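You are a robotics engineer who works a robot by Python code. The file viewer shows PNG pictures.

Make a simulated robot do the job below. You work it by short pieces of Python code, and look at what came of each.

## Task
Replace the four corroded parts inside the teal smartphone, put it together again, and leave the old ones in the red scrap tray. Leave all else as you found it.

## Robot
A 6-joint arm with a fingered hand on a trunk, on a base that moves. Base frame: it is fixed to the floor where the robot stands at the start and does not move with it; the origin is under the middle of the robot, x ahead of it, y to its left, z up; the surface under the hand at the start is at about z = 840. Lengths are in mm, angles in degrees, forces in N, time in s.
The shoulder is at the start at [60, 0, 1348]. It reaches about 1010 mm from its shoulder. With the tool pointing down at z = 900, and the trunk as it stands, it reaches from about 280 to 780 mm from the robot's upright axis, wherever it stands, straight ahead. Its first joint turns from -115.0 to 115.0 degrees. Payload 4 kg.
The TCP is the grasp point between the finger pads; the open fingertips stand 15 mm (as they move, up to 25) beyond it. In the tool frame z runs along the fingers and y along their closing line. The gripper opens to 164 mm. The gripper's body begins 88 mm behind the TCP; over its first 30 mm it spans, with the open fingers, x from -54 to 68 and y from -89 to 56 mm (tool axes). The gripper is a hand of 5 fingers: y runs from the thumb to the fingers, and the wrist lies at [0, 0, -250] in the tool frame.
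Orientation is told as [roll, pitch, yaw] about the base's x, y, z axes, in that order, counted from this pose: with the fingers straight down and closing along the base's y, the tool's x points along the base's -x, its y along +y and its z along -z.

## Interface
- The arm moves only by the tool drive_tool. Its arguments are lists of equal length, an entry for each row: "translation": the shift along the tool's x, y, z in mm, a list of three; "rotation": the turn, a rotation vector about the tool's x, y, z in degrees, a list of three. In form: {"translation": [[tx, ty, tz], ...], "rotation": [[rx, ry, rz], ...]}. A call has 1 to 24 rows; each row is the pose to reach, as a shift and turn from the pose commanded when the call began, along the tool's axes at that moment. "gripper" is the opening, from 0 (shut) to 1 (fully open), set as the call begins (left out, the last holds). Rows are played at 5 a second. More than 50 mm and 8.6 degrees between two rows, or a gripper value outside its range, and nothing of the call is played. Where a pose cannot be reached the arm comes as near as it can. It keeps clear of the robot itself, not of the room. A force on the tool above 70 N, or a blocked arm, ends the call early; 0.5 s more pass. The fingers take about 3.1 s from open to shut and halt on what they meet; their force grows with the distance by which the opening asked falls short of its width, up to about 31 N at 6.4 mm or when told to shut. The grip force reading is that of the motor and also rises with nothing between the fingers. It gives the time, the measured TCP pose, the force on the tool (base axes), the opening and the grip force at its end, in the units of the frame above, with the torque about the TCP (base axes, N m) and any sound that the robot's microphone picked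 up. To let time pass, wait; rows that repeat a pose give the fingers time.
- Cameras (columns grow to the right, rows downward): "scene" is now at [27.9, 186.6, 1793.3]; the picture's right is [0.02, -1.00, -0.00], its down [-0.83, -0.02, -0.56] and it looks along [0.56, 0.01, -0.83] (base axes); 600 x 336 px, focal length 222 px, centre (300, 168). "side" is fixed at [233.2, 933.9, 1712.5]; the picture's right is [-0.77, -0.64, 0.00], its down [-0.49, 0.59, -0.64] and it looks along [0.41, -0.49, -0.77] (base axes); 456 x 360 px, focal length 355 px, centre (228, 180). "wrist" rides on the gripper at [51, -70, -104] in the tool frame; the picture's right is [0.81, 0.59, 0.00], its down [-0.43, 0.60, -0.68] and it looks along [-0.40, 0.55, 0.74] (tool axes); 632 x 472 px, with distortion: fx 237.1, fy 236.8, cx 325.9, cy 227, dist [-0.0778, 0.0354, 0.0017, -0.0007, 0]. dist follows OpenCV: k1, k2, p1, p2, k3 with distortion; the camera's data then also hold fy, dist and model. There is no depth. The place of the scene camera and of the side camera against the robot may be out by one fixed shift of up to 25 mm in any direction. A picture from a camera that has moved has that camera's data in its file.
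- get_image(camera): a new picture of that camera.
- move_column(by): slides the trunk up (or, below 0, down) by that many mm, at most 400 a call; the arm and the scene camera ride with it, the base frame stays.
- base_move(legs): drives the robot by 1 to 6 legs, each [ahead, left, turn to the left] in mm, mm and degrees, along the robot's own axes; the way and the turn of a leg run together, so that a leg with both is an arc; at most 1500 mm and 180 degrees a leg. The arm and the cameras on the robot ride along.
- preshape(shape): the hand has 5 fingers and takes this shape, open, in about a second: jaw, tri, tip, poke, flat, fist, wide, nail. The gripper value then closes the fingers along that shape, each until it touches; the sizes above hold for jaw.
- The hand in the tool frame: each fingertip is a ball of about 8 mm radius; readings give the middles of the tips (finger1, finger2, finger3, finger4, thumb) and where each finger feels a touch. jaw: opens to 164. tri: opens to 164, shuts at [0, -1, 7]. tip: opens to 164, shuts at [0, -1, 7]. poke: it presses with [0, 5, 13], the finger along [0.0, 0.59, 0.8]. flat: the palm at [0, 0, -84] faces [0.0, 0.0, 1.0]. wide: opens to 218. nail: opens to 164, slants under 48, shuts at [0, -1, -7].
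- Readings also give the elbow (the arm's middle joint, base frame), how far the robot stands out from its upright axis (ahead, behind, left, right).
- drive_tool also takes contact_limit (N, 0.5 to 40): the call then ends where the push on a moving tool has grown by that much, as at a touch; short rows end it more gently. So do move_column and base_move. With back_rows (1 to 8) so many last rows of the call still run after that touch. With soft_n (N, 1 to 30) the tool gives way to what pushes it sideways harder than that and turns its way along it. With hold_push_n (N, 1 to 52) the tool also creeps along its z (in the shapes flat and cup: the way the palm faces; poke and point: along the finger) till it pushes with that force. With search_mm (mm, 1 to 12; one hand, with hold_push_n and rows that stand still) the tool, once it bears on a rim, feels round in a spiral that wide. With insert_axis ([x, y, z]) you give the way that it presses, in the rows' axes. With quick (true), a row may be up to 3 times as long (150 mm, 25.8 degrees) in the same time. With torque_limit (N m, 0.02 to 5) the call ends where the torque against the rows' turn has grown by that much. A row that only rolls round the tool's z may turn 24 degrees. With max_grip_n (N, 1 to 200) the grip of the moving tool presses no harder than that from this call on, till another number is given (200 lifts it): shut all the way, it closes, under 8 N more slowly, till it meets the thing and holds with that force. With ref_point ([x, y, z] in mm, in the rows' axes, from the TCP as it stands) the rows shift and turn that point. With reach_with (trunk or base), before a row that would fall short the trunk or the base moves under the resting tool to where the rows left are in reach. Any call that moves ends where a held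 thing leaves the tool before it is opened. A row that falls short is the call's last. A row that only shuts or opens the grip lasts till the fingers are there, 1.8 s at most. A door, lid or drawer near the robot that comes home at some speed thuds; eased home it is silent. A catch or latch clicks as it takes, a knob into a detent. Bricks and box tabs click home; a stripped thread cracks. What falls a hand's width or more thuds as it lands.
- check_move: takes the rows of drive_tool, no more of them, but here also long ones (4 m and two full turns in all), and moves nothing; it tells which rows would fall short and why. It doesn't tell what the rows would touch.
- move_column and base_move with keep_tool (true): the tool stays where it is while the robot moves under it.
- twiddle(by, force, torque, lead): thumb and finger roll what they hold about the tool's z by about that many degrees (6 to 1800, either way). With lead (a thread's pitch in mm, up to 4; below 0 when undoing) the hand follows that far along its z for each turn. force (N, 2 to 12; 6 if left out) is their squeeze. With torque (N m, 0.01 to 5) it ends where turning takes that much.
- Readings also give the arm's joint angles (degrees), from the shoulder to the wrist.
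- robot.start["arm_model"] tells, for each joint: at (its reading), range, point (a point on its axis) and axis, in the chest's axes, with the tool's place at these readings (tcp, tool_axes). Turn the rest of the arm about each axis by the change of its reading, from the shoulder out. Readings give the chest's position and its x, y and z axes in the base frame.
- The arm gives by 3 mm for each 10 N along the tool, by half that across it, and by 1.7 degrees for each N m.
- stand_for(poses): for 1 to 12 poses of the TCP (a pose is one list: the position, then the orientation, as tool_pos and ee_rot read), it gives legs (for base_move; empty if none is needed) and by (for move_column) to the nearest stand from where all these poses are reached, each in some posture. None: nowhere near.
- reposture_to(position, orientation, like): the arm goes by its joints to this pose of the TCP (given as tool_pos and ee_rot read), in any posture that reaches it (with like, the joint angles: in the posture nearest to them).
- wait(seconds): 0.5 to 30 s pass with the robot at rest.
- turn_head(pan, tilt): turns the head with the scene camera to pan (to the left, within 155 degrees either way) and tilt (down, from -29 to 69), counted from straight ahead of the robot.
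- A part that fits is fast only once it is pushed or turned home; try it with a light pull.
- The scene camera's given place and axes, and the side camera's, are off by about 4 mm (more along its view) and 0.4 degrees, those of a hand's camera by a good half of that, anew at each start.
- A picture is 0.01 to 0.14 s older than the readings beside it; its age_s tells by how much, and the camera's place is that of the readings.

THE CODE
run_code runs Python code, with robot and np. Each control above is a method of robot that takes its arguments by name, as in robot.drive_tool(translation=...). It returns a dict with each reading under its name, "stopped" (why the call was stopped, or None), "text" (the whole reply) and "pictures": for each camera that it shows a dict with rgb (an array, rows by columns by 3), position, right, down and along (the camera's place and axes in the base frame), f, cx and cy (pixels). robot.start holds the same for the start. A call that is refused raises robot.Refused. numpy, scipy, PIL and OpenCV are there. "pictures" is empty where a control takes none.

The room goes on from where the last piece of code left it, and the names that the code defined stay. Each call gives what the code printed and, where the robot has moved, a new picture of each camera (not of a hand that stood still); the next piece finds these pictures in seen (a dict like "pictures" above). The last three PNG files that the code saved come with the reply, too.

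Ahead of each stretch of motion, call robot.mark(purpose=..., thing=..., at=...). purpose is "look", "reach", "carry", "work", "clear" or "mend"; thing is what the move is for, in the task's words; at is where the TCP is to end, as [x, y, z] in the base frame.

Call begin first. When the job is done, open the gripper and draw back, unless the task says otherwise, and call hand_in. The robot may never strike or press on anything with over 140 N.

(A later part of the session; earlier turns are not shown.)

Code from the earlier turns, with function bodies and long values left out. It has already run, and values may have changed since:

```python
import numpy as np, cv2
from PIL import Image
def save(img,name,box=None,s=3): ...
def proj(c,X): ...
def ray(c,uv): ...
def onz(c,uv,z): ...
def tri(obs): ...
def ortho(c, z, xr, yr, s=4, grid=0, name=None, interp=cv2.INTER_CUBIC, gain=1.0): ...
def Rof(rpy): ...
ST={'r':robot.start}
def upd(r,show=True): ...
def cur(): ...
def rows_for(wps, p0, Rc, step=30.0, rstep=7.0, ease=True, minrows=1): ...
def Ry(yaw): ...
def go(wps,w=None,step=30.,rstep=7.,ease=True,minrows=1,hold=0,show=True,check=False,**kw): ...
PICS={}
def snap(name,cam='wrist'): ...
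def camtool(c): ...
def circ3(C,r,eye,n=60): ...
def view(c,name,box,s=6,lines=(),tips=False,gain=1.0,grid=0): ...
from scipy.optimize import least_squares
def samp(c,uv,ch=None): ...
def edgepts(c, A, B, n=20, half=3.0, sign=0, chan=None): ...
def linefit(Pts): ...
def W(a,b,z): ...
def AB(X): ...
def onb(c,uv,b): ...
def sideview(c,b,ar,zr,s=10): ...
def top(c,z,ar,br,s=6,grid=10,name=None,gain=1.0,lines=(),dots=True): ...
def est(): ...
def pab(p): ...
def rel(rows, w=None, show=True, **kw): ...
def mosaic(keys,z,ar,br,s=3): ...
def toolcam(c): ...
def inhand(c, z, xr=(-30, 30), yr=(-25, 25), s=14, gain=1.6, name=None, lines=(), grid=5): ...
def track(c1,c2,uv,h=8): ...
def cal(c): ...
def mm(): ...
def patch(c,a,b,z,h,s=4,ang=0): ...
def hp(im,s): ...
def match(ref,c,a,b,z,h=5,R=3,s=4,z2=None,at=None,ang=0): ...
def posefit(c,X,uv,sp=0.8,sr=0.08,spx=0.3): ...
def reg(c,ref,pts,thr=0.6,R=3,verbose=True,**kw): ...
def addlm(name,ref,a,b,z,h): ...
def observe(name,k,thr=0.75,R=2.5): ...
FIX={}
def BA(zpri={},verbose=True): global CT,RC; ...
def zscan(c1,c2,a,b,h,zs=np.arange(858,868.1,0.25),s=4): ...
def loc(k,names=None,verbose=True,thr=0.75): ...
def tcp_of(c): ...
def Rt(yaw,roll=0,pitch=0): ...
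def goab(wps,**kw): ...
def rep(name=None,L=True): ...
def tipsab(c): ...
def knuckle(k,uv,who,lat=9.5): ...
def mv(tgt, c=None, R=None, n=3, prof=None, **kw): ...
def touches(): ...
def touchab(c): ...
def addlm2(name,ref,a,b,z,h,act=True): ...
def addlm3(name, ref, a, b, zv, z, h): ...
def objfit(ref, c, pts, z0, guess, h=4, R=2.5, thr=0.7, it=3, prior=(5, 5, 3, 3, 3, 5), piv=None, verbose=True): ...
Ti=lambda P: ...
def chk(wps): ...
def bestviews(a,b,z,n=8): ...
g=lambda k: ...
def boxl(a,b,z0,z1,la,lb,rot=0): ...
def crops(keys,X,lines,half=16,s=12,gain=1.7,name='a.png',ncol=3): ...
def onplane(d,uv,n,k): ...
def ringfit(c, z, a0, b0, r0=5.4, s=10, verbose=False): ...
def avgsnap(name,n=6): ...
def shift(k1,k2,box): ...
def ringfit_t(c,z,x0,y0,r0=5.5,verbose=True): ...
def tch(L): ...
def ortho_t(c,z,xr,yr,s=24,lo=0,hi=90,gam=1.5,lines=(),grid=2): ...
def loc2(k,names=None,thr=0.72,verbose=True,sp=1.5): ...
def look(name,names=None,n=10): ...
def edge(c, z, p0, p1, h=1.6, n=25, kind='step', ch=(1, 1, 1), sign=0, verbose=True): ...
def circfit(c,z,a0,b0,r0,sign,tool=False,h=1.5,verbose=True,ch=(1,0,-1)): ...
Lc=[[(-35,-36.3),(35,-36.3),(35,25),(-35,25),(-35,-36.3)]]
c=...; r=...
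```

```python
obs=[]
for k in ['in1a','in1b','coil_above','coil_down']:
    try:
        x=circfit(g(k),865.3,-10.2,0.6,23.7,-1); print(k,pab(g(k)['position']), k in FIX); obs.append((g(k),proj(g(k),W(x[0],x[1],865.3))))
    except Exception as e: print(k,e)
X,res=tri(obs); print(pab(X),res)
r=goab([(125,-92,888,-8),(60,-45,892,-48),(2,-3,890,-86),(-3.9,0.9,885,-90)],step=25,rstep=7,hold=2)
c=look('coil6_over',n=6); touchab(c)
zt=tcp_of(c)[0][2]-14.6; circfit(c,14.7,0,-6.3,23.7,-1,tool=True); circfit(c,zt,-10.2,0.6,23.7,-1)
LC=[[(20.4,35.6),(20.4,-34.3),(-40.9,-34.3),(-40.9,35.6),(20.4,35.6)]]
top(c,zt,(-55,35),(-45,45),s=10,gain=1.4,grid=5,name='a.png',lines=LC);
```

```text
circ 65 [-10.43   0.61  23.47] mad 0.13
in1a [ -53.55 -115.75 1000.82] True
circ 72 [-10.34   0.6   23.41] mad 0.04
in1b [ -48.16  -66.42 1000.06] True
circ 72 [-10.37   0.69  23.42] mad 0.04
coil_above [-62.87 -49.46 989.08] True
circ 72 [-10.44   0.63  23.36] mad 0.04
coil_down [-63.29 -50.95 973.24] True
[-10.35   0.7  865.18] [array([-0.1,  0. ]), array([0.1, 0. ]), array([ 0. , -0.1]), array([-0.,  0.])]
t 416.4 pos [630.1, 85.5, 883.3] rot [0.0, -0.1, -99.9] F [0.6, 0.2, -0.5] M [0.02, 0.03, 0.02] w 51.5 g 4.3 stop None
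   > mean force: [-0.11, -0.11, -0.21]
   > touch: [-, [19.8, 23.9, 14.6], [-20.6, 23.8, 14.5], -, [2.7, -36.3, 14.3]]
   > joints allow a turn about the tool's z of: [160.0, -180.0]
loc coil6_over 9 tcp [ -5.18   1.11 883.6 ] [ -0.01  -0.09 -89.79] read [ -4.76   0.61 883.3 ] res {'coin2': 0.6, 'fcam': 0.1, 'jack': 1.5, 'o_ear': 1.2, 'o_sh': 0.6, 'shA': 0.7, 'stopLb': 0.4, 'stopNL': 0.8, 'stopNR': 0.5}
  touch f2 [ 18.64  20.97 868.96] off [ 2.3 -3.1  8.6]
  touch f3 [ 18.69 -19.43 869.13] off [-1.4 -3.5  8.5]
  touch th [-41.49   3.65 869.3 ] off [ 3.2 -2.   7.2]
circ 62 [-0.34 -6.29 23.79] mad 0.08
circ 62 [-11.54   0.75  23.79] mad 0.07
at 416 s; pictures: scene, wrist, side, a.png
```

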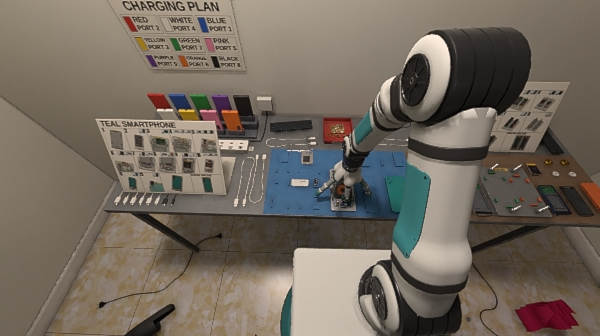

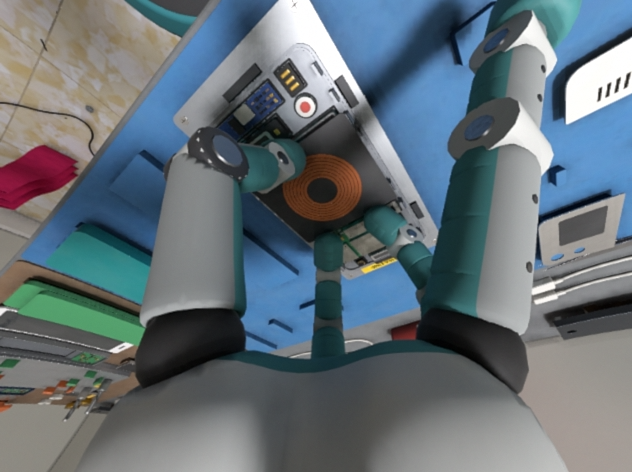

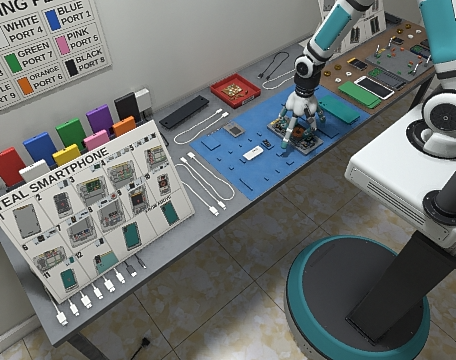

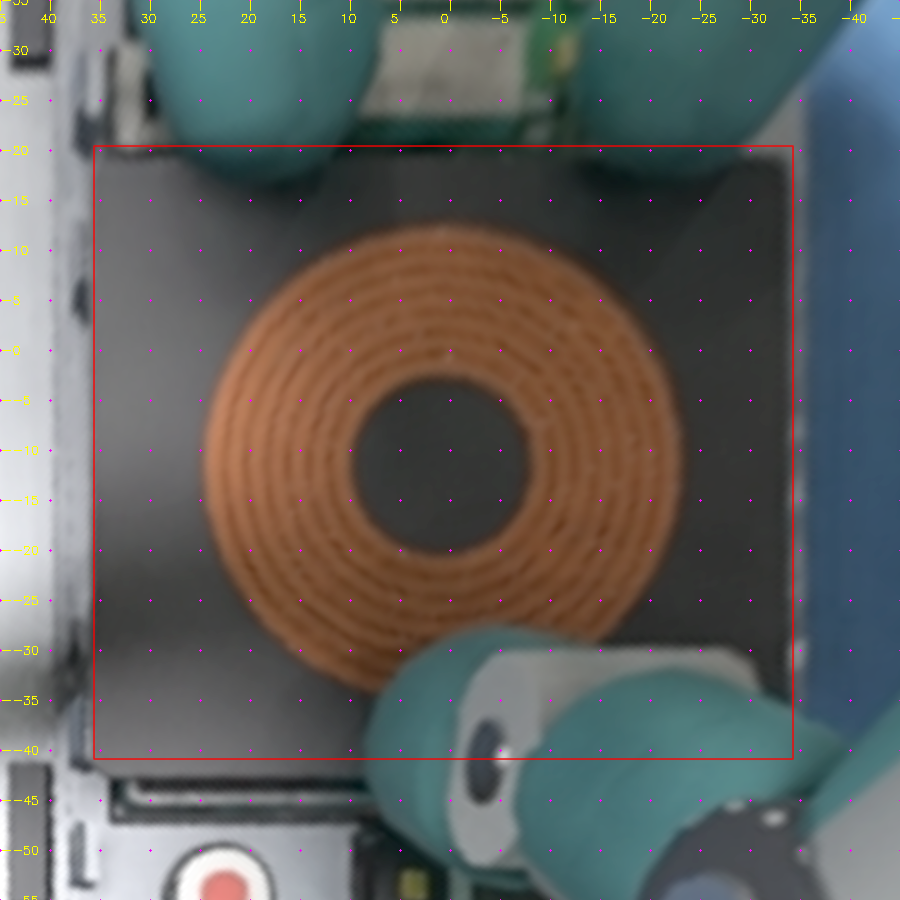

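```python
for k,z in [('coil_above',865.2),('coil_down',865.2),('in1b',865.2),('coil6_over',zt)]:
    cc=g(k); o=circfit(cc,z,-10.6,0.6,23.5,-1,verbose=False); i=circfit(cc,z,-10.6,0.6,9.1,1,verbose=False); print(k,o.round(2),i.round(2),'sum',(o[2]+i[2]).round(2))
print('seated')
cc=g('coil_down'); edge(cc,865,(-36,35.6),(8,35.6),h=1.2); edge(cc,865,(-36,-34.3),(14,-34.3),h=1.2); edge(cc,865,(20.3,30),(20.3,-28),h=1.2); edge(cc,865,(-41,33),(-41,12),h=1.2)
print('now')
edge(c,zt,(-36,35.6),(14,35.6),h=1.2); edge(c,zt,(-28,-33.8),(14,-33.8),h=1.2); edge(c,zt,(19.5,33),(19.5,-32),h=1.2); edge(c,zt,(-42.5,33),(-42.5,12),h=1.2)
top(cc,865,(-55,35),(-45,45),s=10,gain=1.4,grid=5,name='a.png',lines=LC);
```

```text
coil_above [-10.31   0.75  23.45] [-10.42   0.63   8.9 ] sum 32.34
coil_down [-10.39   0.68  23.39] [-10.45   0.59   8.92] sum 32.31
in1b [-10.31   0.66  23.44] [-10.38   0.61   8.85] sum 32.29
coil6_over [-11.55   0.76  23.78] [-11.55   0.89   9.01] sum 32.78
seated
edge [-36.    35.04] [ 8.   35.12] ang 0.11 sd 0.29
edge [-36.   -33.56] [ 14.   -34.26] ang -0.80 sd 0.66
edge [21.68 30.  ] [ 20.29 -28.  ] ang -1.37 sd 0.56
edge [-42.1  33. ] [-42.18  12.  ] ang -0.22 sd 0.20
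now
edge [-36.    35.95] [14.   36.07] ang 0.14 sd 0.23
edge [-28.   -34.02] [ 14. -34.] ang 0.04 sd 0.05
edge [20.33 33.  ] [ 19.27 -32.  ] ang -0.94 sd 0.55
edge [-42.67  33.  ] [-42.7  12. ] ang -0.09 sd 0.03
at 416 s; pictures: a.png
```

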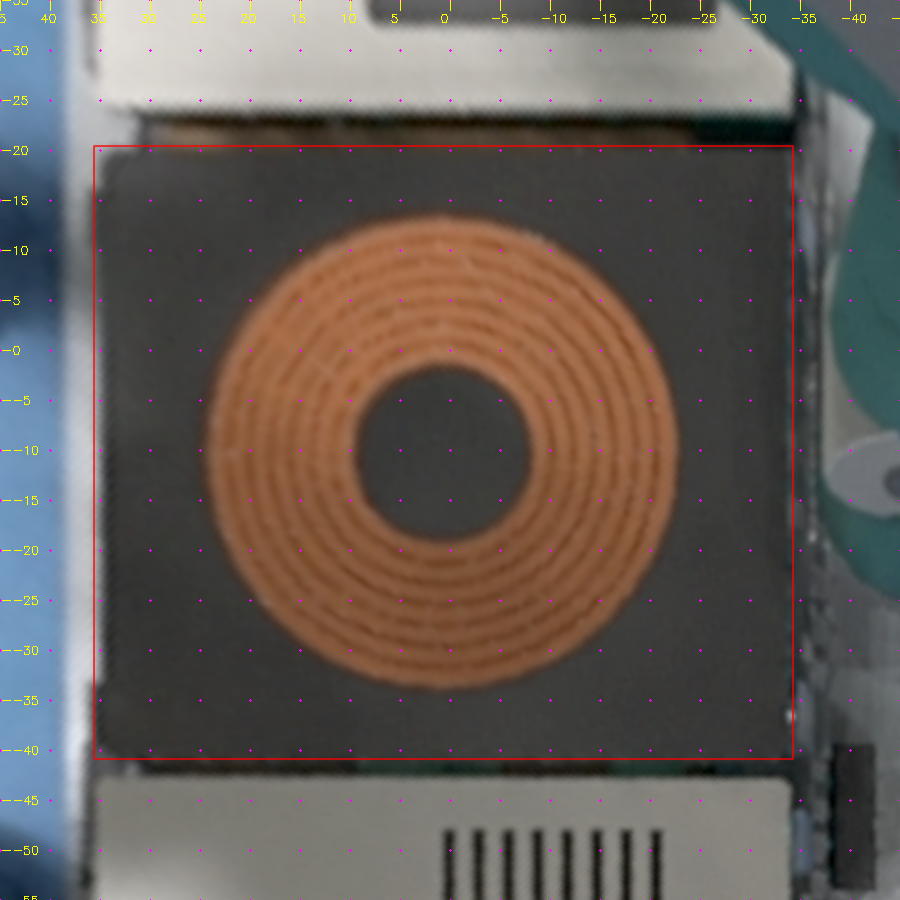

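```python
r=rel([(1.0,-0.4,-1.3),(2.1,-0.85,-3.0),(2.1,-0.85,-4.0),(2.1,-0.85,-4.0),(2.1,-0.85,-4.0)])
c=look('coil6_low',n=6); touchab(c)
def coilpos(c,z0):
    o=circfit(c,z0,-10.4,0.6,23.5,-1,verbose=False,h=2.5); i=circfit(c,z0,o[0],o[1],9.0,1,verbose=False); k=(o[2]+i[2])/32.31
    p=pab(c['position']); q=np.array([(o[0]+i[0])/2,(o[1]+i[1])/2,z0]); X=p+(q-p)/k; print('coil',X.round(2),'off',(X-[-10.38,0.65,865.2]).round(2)); return X
X=coilpos(c,866.5); coilpos(FIX['coil6_over'],870)
top(c,X[2],(-55,35),(-45,45),s=10,gain=1.4,grid=5,name='a.png',lines=LC);
```

```text
t 417.5 pos [632.3, 83.5, 880.6] rot [-0.3, 0.0, -100.3] F [-0.4, -0.5, 0.1] M [0.01, 0.03, 0.0] w 50.9 g 4.9 stop None
   > mean force: [-0.19, -0.52, 0.03]
   > touch: [-, [19.9, 23.7, 13.9], [-21.0, 23.9, 14.2], -, [2.9, -36.8, 13.6]]
   > joints allow a turn about the tool's z of: [160.0, -180.0]
loc coil6_low 9 tcp [ -2.87   0.7  881.06] [ -0.3    0.01 -90.23] read [ -2.24  -0.98 880.6 ] res {'coin2': 0.5, 'fcam': 0.1, 'frNL': 1.9, 'jack': 1.6, 'o_sh': 0.5, 'shA': 0.7, 'stopLb': 0.5, 'stopNL': 0.6, 'stopNR': 0.6}
  touch f2 [ 20.83  20.51 867.04] off [ 2.2 -2.2  8.5]
  touch f3 [ 20.87 -20.39 866.73] off [-1.8 -3.4  8.2]
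  touch th [-39.73   3.75 867.65] off [ 3.4 -2.5  6.5]
coil [-10.33   0.98 868.08] off [0.05 0.33 2.88]
coil [-12.44   1.52 870.66] off [-2.06  0.87  5.46]
at 418 s; pictures: scene, wrist, side, a.png
```

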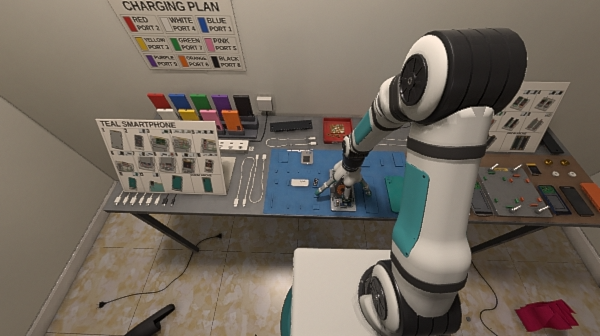

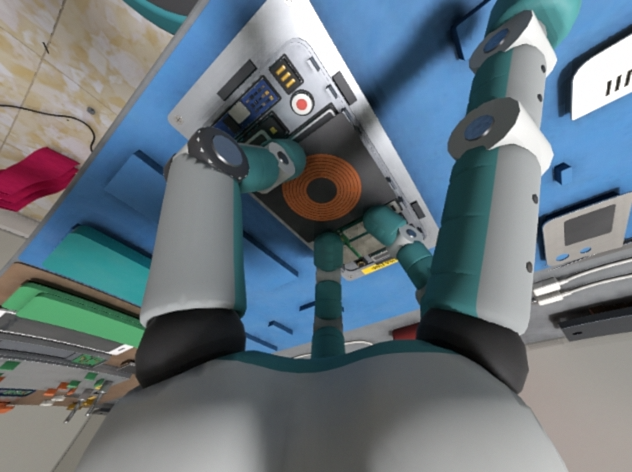

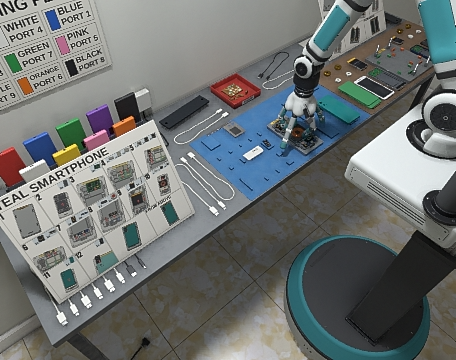

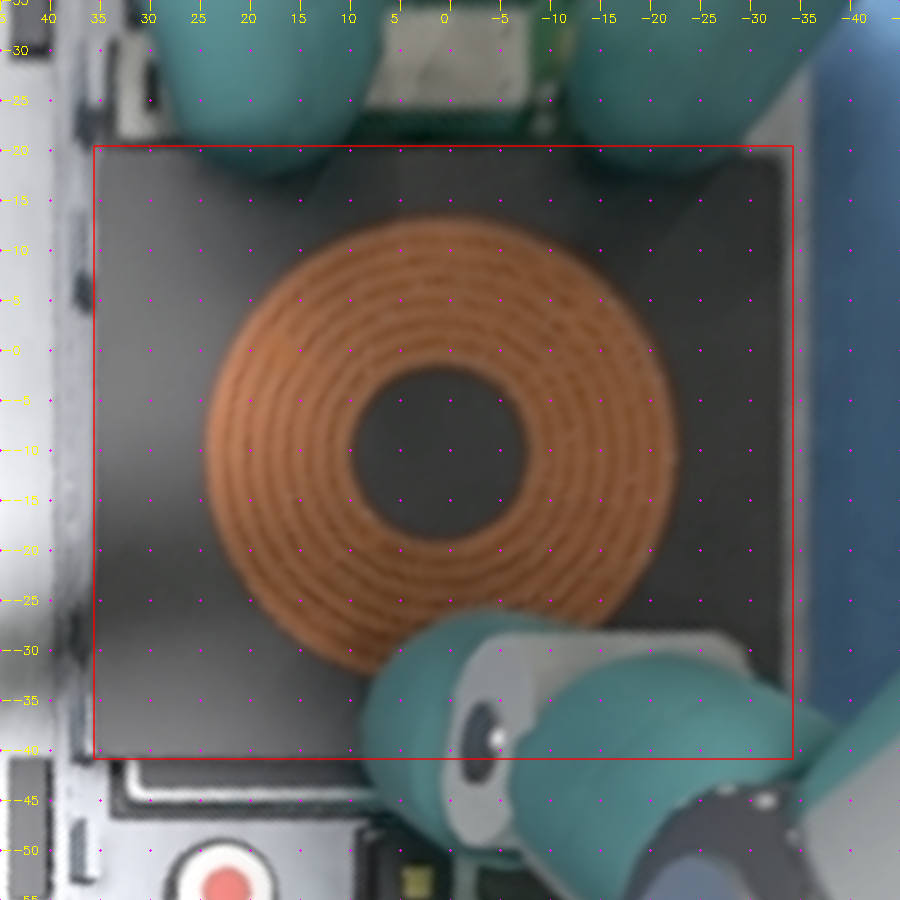

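```python
robot.mark(purpose='work',thing='coil plate (press home)',at=W(-2.9,0.4,878).tolist())
r=rel([(0,-0.15,-1.0,0.15),(0,-0.25,-2.0,0.3),(0,-0.25,-2.8,0.3),(0,-0.25,-3.2,0.3),(0,-0.25,-3.2,0.3),(0,-0.25,-3.2,0.3)])
c=look('coil6_in',n=4); touchab(c); X=coilpos(c,865.5)
top(c,X[2],(-55,35),(-45,45),s=10,gain=1.4,grid=5,name='a.png',lines=LC);
```

```text
t 418.8 pos [631.8, 84.0, 878.2] rot [-0.4, -0.1, -99.8] F [-0.9, 2.2, 3.5] M [0.07, -0.04, -0.01] w 50.9 g 4.4 stop None
   > mean force: [-0.85, 0.52, 2.71]
   > touch: [-, [19.1, 23.5, 13.6], [-21.5, 24.2, 14.3], -, [-3.1, -36.9, 14.5]]
   > joints allow a turn about the tool's z of: [160.0, -180.0]
   > heard: snap
loc coil6_in 9 tcp [ -2.95   0.9  878.56] [ -0.4   -0.09 -89.72] read [ -2.82  -0.57 878.2 ] res {'coin2': 0.4, 'fcam': 0.3, 'jack': 1.4, 'o_ear': 0.4, 'o_sh': 0.4, 'shA': 0.6, 'stopLb': 0.5, 'stopNL': 0.6, 'stopNR': 0.8}
  touch f2 [ 20.36  20.1  864.77] off [ 1.4 -2.4  8.2]
  touch f3 [ 21.25 -20.5  864.13] off [-2.5 -1.6  8.4]
  touch th [-39.94  -2.4  864.32] off [-2.6 -2.6  7.4]
coil [-10.71   1.01 865.57] off [-0.33  0.36  0.37]
at 419 s; pictures: scene, wrist, side, a.png
```

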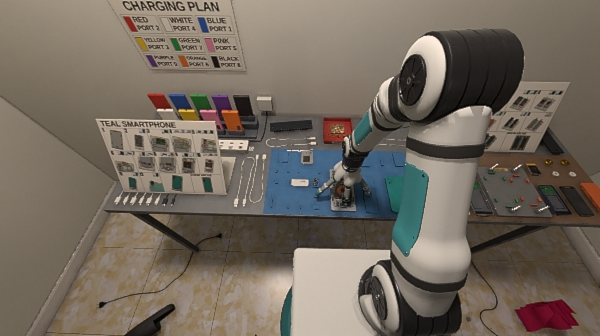

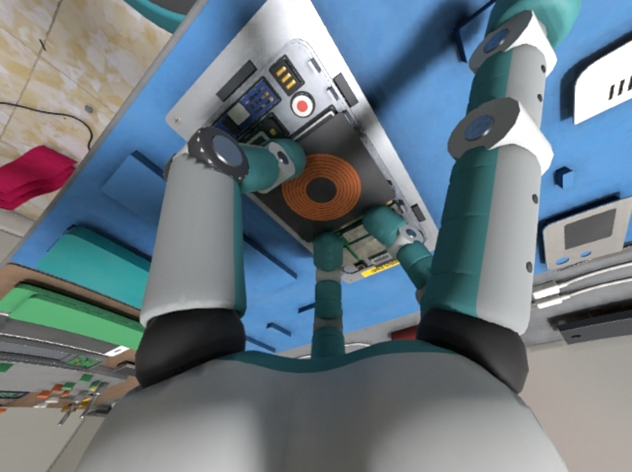

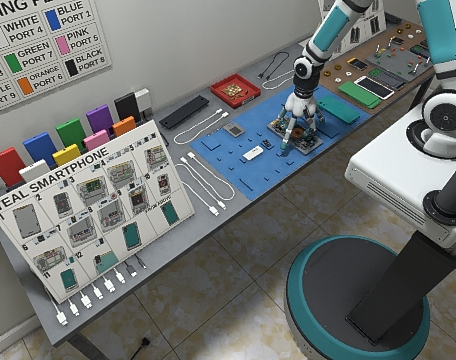

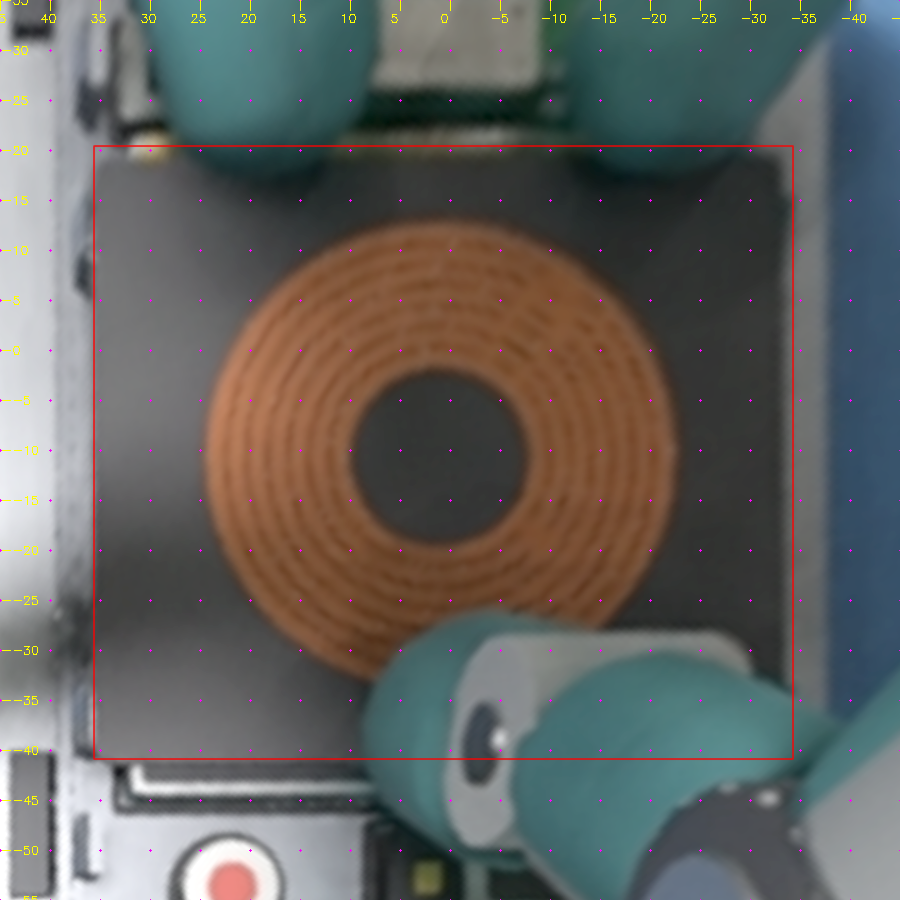

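```python
robot.mark(purpose='work',thing='coil plate (light pull check)',at=W(-2.9,0.6,880.8).tolist())
r=rel([(0,0,1.0),(0,0,2.0),(0,0,2.7),(0,0,2.7),(0,0,2.7)],w=48,max_grip_n=2)
c=look('coil6_pull',n=2); touchab(c); X=coilpos(c,865.5)
for k in ['top_above','top_touch','top_grip','top2_up','top_overpad','top_onpad','top_parked']: print(k,*tcp_of(g(k)),pab(np.array(PICS[k]['tool_pos'])),np.array(PICS[k]['tips'])[[1,2,4]].tolist())
ims=[ortho_t(cal('top_onpad'),13.5,(-42,42),(-45,35),s=8,hi=255,gam=1.1,grid=5),top(g('top_parked'),850.3,(118,202),(104,184),s=8,gain=1.1,grid=10)]
Image.fromarray(np.hstack(ims)).save('a.png')
ims=[top(g(k),865,(15,85),(-42,42),s=8,gain=1.1,grid=10) for k in ['top_above','top_touch']]
Image.fromarray(np.hstack(ims)).save('b.png')
```

```text
t 420.3 pos [632.6, 84.0, 879.7] rot [-0.4, -0.2, -99.8] F [0.3, 0.0, -2.0] M [-0.01, 0.02, 0.01] w 50.7 g 2.0 stop None
   > mean force: [-0.33, 0.24, -2.96]
   > touch: [-, [20.7, 23.2, 15.5], [-21.5, 22.6, 14.4], -, -]
   > joints allow a turn about the tool's z of: [160.0, -180.0]
loc coil6_pull 9 tcp [ -2.19   0.48 879.73] [ -0.4   -0.19 -89.71] read [ -2.04  -0.43 879.7 ] res {'coin2': 0.5, 'fcam': 0.2, 'jack': 1.4, 'o_ear': 1.0, 'o_sh': 0.5, 'shA': 0.6, 'stopLb': 0.6, 'stopNL': 0.7, 'stopNR': 0.8}
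  touch f2 [ 20.8   21.24 864.  ] off [ 1.9 -2.5  7.9]
  touch f3 [ 20.42 -20.95 865.25] off [-2.5 -3.2  8.5]
coil [-10.73   1.01 865.61] off [-0.35  0.36  0.41]
top_above [ 52.44   0.73 889.19] [ -0.01  -0.2  -90.05] [ 51.88   0.79 889.1 ] [[19.8, 27.0, 6.5], [-20.4, 27.6, 7.4], [-0.5, -32.9, 6.8]]
top_touch [ 55.03   0.02 878.51] [ -0.22   0.4  -90.1 ] [ 54.78  -0.11 879.3 ] [[19.8, 27.0, 6.5], [-20.4, 27.6, 7.4], [-0.5, -32.9, 6.8]]
top_grip [ 55.2   -0.14 878.76] [ -0.29   0.2  -90.07] [ 55.01  -0.28 879.6 ] [[16.5, 24.3, 6.7], [-15.6, 23.5, 6.8], [0.1, -28.4, 7.1]]
top2_up [ 47.84   3.02 905.79] [ -0.01   0.4  -89.95] [ 48.11   2.56 905.3 ] [[15.5, 22.8, 5.5], [-16.7, 23.6, 5.7], [0.4, -29.9, 5.5]]
top_overpad [162.55 139.64 872.6 ] [   0.1    -0.1  -179.95] [162.55 139.64 872.6 ] [[15.5, 22.8, 5.5], [-16.7, 23.6, 5.7], [0.4, -29.9, 5.5]]
top_onpad [161.16 138.27 864.4 ] [   0.      0.   -179.85] [161.16 138.27 864.4 ] [[15.5, 22.8, 5.5], [-14.8, 22.5, 6.0], [-0.9, -28.6, 6.0]]
top_parked [158.05 135.79 882.7 ] [   0.      0.   -179.85] [158.05 135.79 882.7 ] [[20.3, 28.5, 7.3], [-20.2, 27.9, 7.1], [0.4, -34.7, 7.4]]
at 420 s; pictures: scene, wrist, side, a.png, b.png
```

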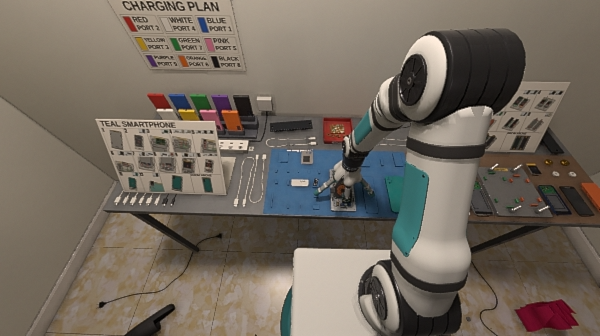

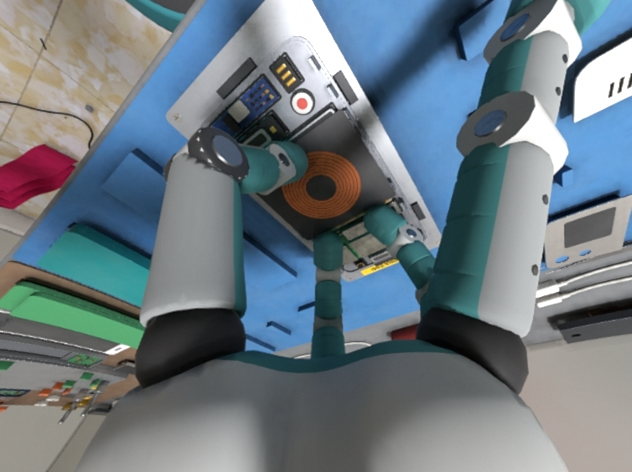

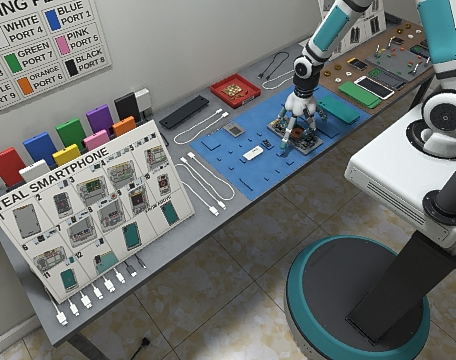

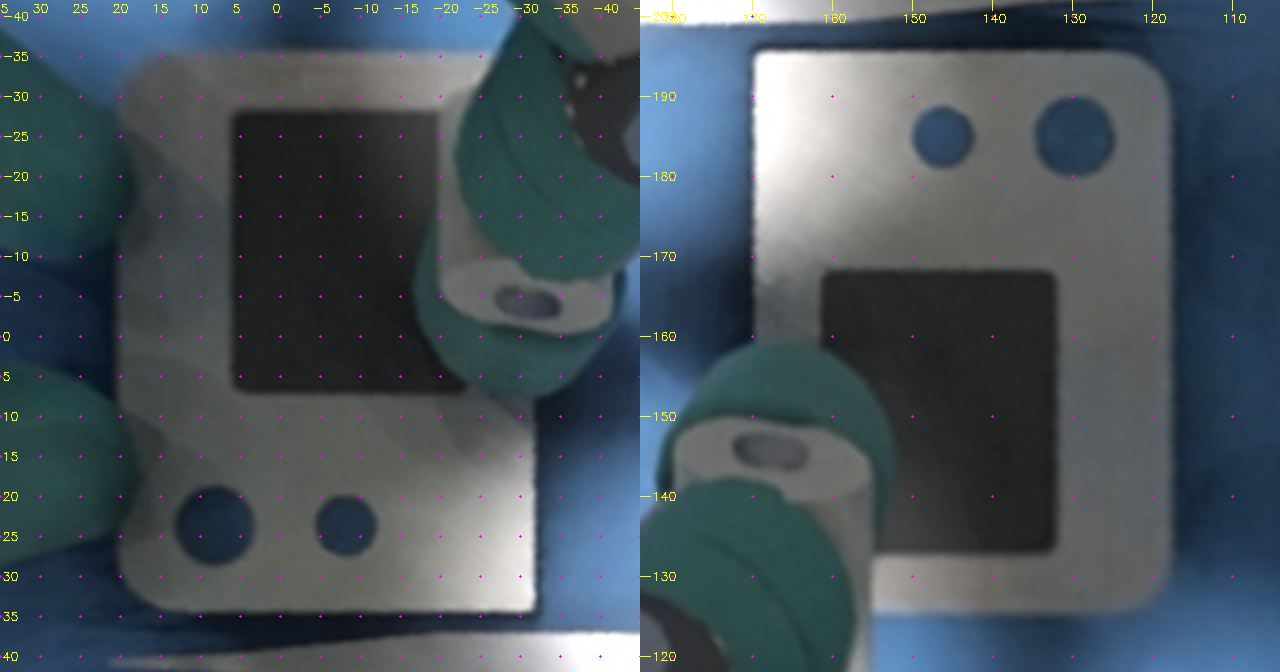

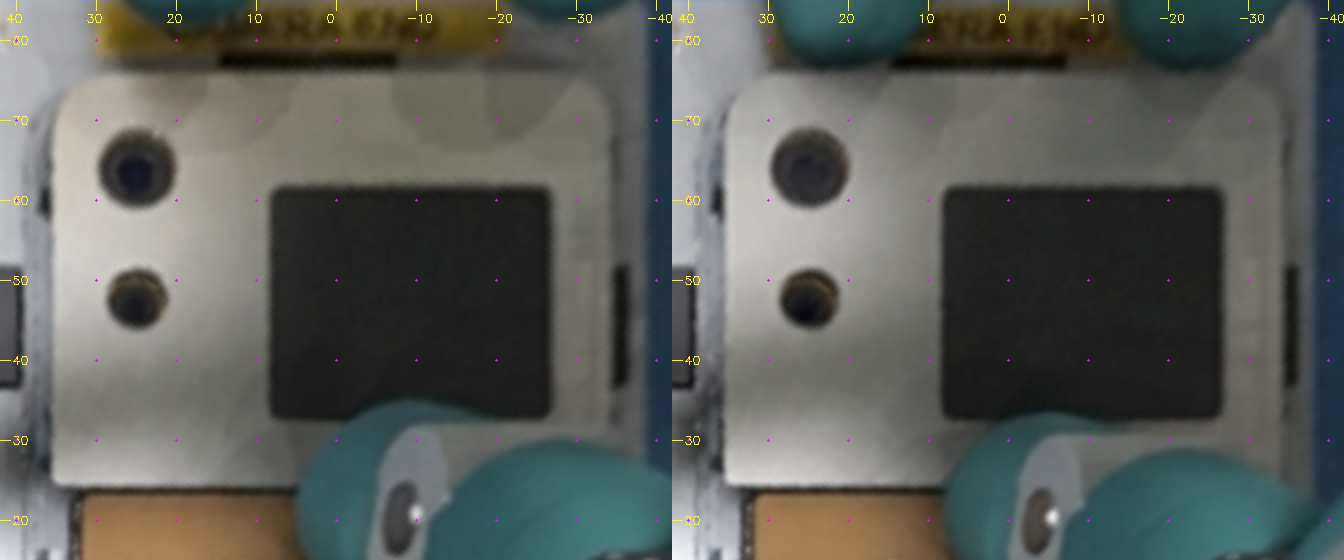

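```python
robot.mark(purpose='clear',thing='coil plate',at=W(0,3,888).tolist())
r=rel([(0,0,-0.7),(0,0,-0.5),(0.5,0.5,3),(2,3,9)],w=58,max_grip_n=200)
robot.mark(purpose='reach',thing='top bracket',at=W(161.2,138.3,864).tolist())
r=goab([(60,50,893,-120),(152,130,884,-174),(161.2,138.3,875,-180)],w=49,step=30,rstep=7.5,hold=1)
c=look('top6_above',n=4); print(tipsab(c))
ims=[ortho_t(cal('top6_above'),24.5,(-42,42),(-45,35),s=8,hi=255,gam=1.1,grid=5,lines=[[(-35.7,-31.6),(34.3,-31.6),(34.3,20.4),(-35.7,20.4),(-35.7,-31.6)]])]
Image.fromarray(np.hstack(ims)).save('a.png')
```

```text
t 422.0 pos [635.9, 86.9, 887.8] rot [-0.4, -0.2, -99.8] F [-0.2, 0.8, 0.9] M [0.01, -0.02, 0.0] w 57.5 g 0.1 stop None
   > joints allow a turn about the tool's z of: [160.0, -180.0]
t 425.6 pos [816.1, 193.3, 877.2] rot [0.0, 0.3, 170.2] F [0.2, 0.2, 0.9] M [0.01, -0.01, 0.0] w 48.3 g 0.0 stop None
   > joints allow a turn about the tool's z of: [60.0, -280.0]
loc2: too few []
[[272.45 176.2  889.29]
 [178.62 112.89 871.  ]
 [140.71 113.53 871.6 ]
 [ 46.16 174.52 887.21]
 [159.66 172.21 870.5 ]]
at 426 s; pictures: scene, wrist, side, a.png
```

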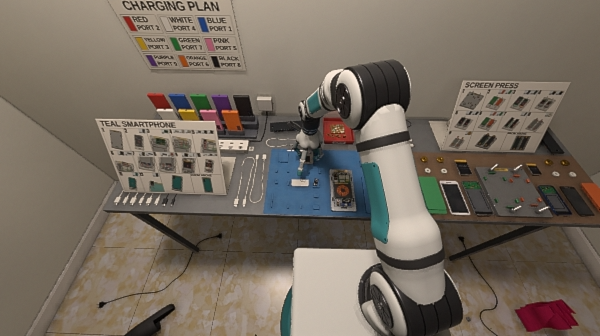

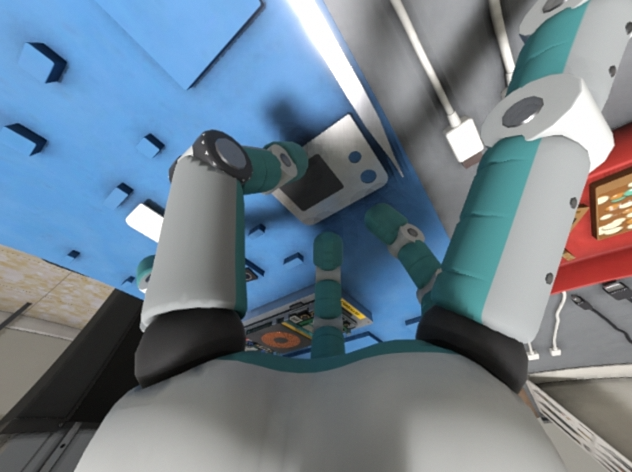

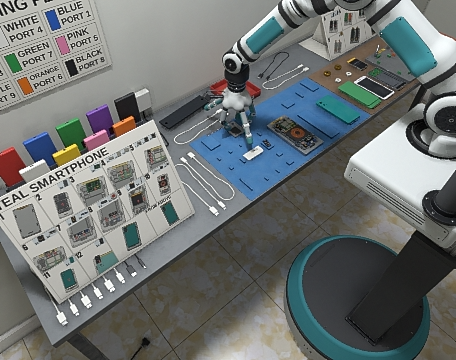

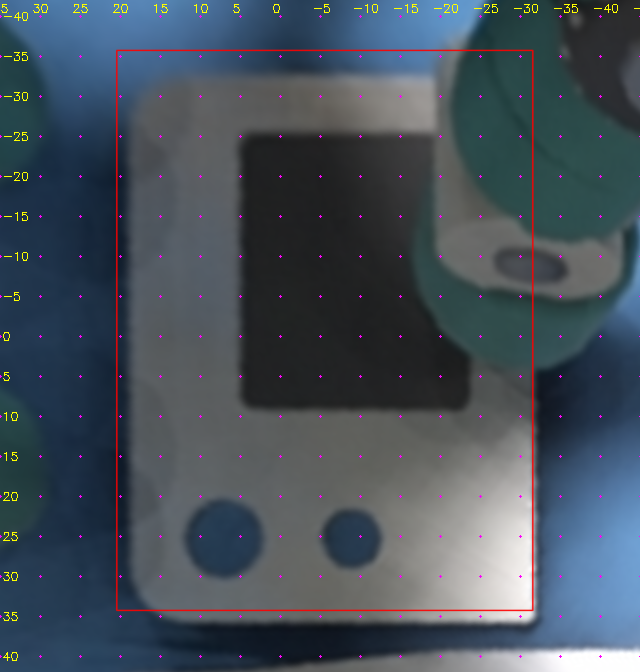

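```python
r=rel([(0.3,-0.2,-5),(0.5,-0.3,-10),(0.5,-0.3,-12.7),(0.5,-0.3,-13.8),(0.5,-0.3,-13.8),(0.5,-0.3,-13.8)])
avgsnap('top6_touch',4); c=cal('top6_touch'); touchab(c); print(mm(),ST['r']['fingertips'])
Lt=[[(-35.2,-31.6),(34.8,-31.6),(34.8,20.4),(-35.2,20.4),(-35.2,-31.6)]]
Image.fromarray(ortho_t(c,13.5,(-42,42),(-45,35),s=9,hi=255,gam=1.2,grid=5,lines=Lt)).save('a.png')
```

```text
t 426.9 pos [816.0, 192.2, 865.0] rot [-0.1, 0.3, 170.3] F [-0.1, -0.7, 0.6] M [0.0, 0.03, 0.0] w 48.4 g 0.0 stop None
   > mean force: [-0.61, 0.36, 0.33]
   > touch: [-, -, -, -, [-0.3, -31.5, 14.5]]
   > joints allow a turn about the tool's z of: [60.0, -280.0]
  touch th [159.25 169.63 850.55] off [-0.5  1.5  7.8]
[159.67 138.11 865.  ] [[113.1, -36.5, -11.5], [18.9, 26.4, 6.3], [-19.0, 25.6, 5.5], [-113.2, -35.8, -10.6], [0.2, -33.0, 6.7]]
at 427 s; pictures: scene, wrist, side, a.png
```

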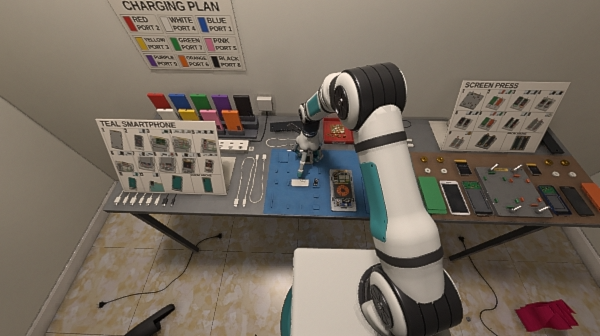

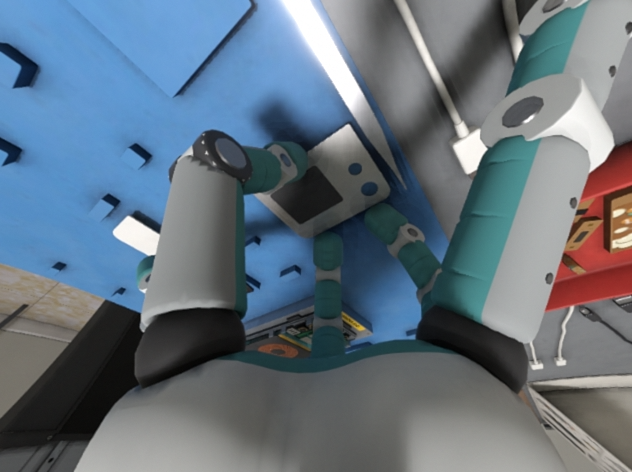

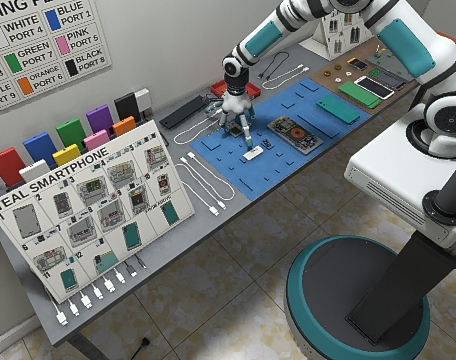

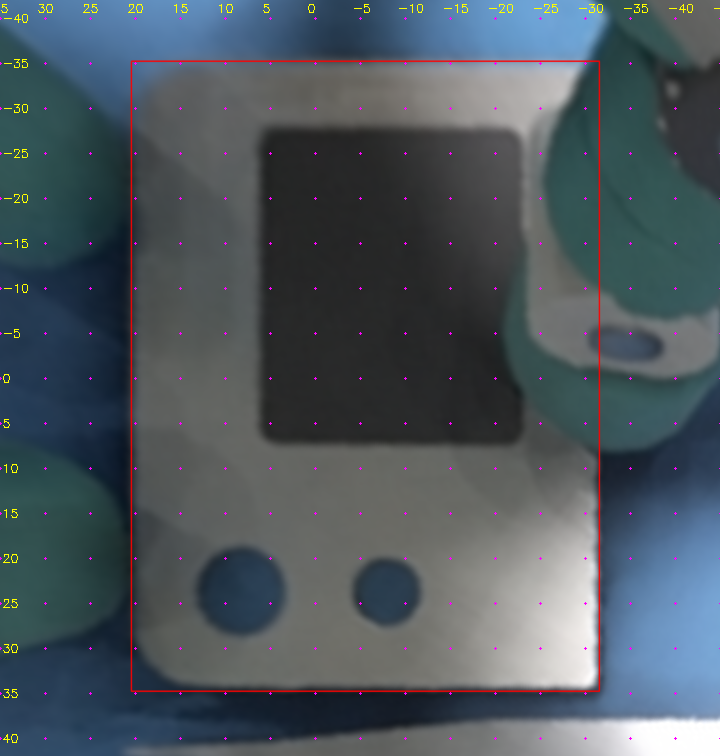

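```python
r=rel([(0,0,-0.6),(0,0,-1.2),(0,0,-1.2)])
r=rel([(0,0,-0.2)]*4,w=35,max_grip_n=4.5)
avgsnap('top6_grip',2); c=cal('top6_grip'); touchab(c); print(mm(),ST['r']['fingertips'])
if 41<r['width']<47 and r['grasp_force']>3:
    robot.mark(purpose='carry',thing='top bracket',at=W(55.6,0.6,879).tolist())
    r=rel([(0,0,2),(0,0,6),(0,0,11),(0,0,11),(0,0,11)]); avgsnap('top6_l1',4); c=cal('top6_l1'); touchab(c)
Image.fromarray(ortho_t(c,13.5,(-42,42),(-45,35),s=9,hi=255,gam=1.2,grid=5,lines=Lt)).save('a.png')
```

```text
t 427.8 pos [816.7, 192.9, 862.1] rot [-0.1, 0.3, 170.3] F [-0.4, 0.1, 0.5] M [0.06, 0.0, -0.02] w 50.7 g 0.1 stop None
   > touch: [-, -, -, -, [1.2, -31.6, 13.3]]
   > joints allow a turn about the tool's z of: [60.0, -280.0]
t 429.1 pos [816.8, 192.3, 864.7] rot [0.0, 0.3, 170.3] F [-0.9, -0.3, 4.9] M [-0.03, 0.02, 0.01] w 40.1 g 4.5 stop None
   > mean force: [-0.31, -0.22, 4.44]
   > touch: [-, [17.9, 19.3, 15.1], [-16.5, 20.0, 14.1], -, [-3.0, -31.4, 13.5]]
   > joints allow a turn about the tool's z of: [60.0, -280.0]
  touch f2 [178.53 119.16 849.69] off [ 1.3 -3.4  8. ]
  touch f3 [144.13 118.25 850.51] off [-1.  -3.2  7.3]
  touch th [157.32 169.73 851.18] off [-3.5 -1.9  6. ]
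[160.44 138.35 864.7 ] [[102.5, -33.4, -2.9], [16.6, 22.7, 7.1], [-15.5, 23.2, 6.8], [-103.6, -33.8, -2.0], [0.5, -29.5, 7.5]]
at 429 s; pictures: scene, wrist, side, a.png
```

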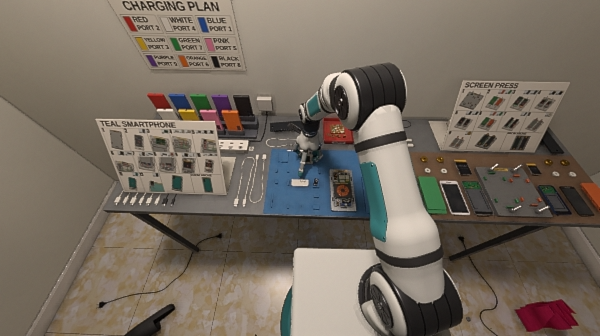

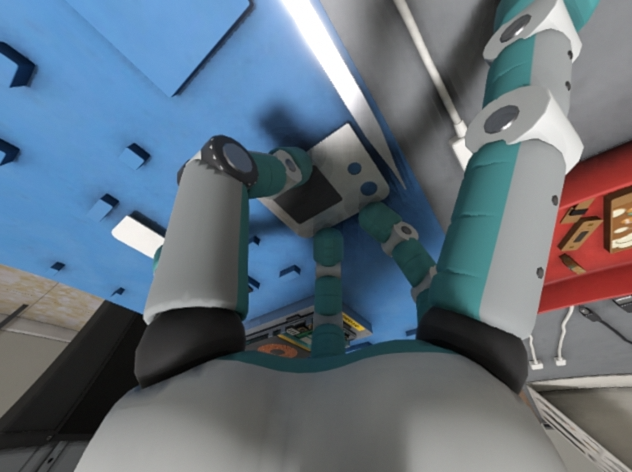

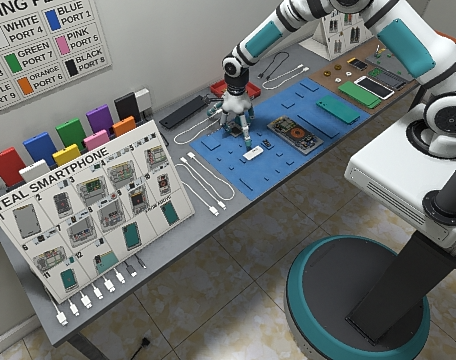

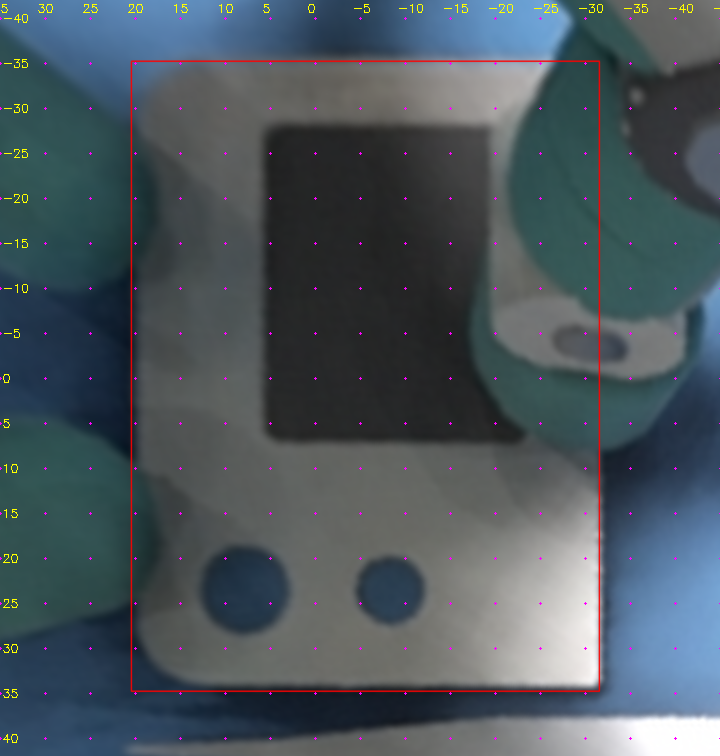

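```python
robot.mark(purpose='carry',thing='top bracket',at=W(55.6,0.6,879).tolist())
r=rel([(0,0,2),(0,0,6),(0,0,11),(0,0,12),(0,0,12)]); avgsnap('top6_l1',4); c=cal('top6_l1'); touchab(c)
Image.fromarray(ortho_t(c,13.5,(-42,42),(-45,35),s=9,hi=255,gam=1.2,grid=5,lines=Lt)).save('a.png')
```

```text
t 430.8 pos [816.1, 191.2, 873.1] rot [-0.1, 0.3, 170.3] F [0.0, 0.5, -0.1] M [0.0, 0.02, -0.02] w 36.4 g 4.5 stop stopped in row 5: the held thing left the tool; the commanded pose is now the measured one
   > joints allow a turn about the tool's z of: [60.0, -280.0]
   > stopped in row 5: the held thing left the tool; the commanded pose is now the measured one
at 431 s; pictures: scene, wrist, side, a.png
```

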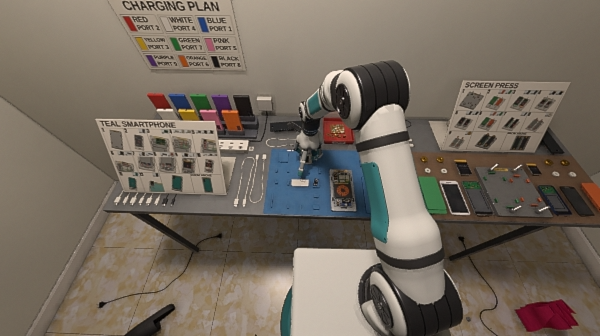

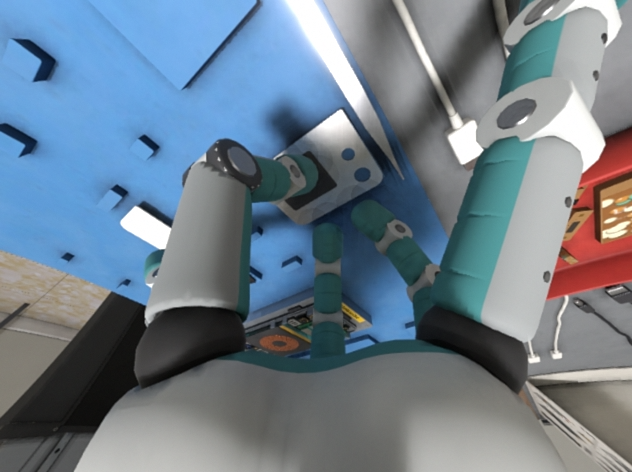

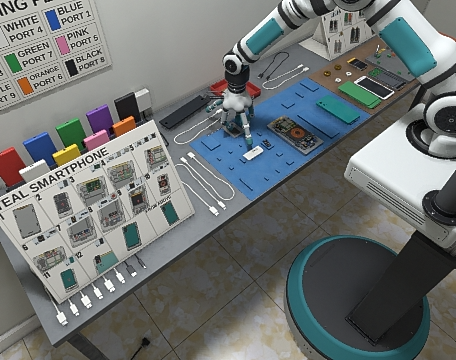

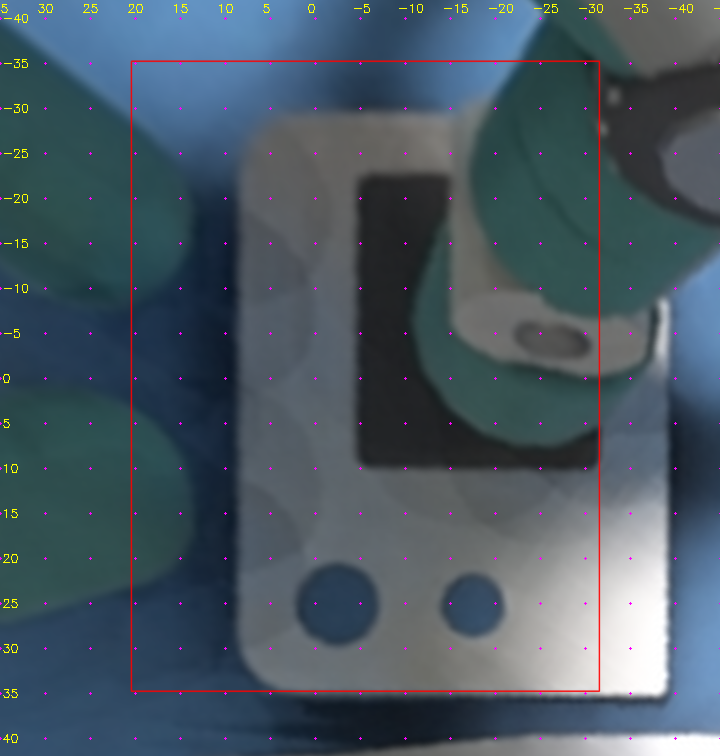

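```python
robot.mark(purpose='mend',thing='top bracket (grip anew)',at=W(159.3,142.7,864.3).tolist())
r=rel([(-0.2,2,0),(-0.5,4.5,-2),(-0.6,5.4,-5.5),(-0.6,5.4,-8),(-0.6,5.4,-9.0),(-0.6,5.4,-9.0),(-0.6,5.4,-9.0)],w=50,max_grip_n=200)
avgsnap('top7_touch',4); c=cal('top7_touch'); touchab(c); print(mm(),ST['r']['fingertips'])
Image.fromarray(ortho_t(c,13.5,(-42,42),(-45,35),s=9,hi=255,gam=1.2,grid=5,lines=Lt)).save('a.png')
ims=[view(cal(k),None,(190,125,330,215),5,gain=1.4) for k in ['top2_up','top6_grip','coil6_l1','top7_touch']]
Image.fromarray(np.vstack([np.hstack(ims[:2]),np.hstack(ims[2:])])).save('b.png')
```

```text
t 432.4 pos [816.5, 197.5, 865.2] rot [-0.1, 0.3, 170.3] F [-0.2, -0.7, 1.1] M [0.02, 0.0, -0.02] w 50.3 g 0.0 stop None
   > mean force: [0.19, -0.33, 0.2]
   > joints allow a turn about the tool's z of: [60.0, -280.0]
[159.23 143.42 865.2 ] [[113.0, -37.3, -10.9], [19.5, 25.5, 6.6], [-19.1, 25.8, 5.6], [-112.9, -36.9, -11.3], [0.6, -32.8, 6.2]]
at 432 s; pictures: scene, wrist, side, a.png, b.png
```

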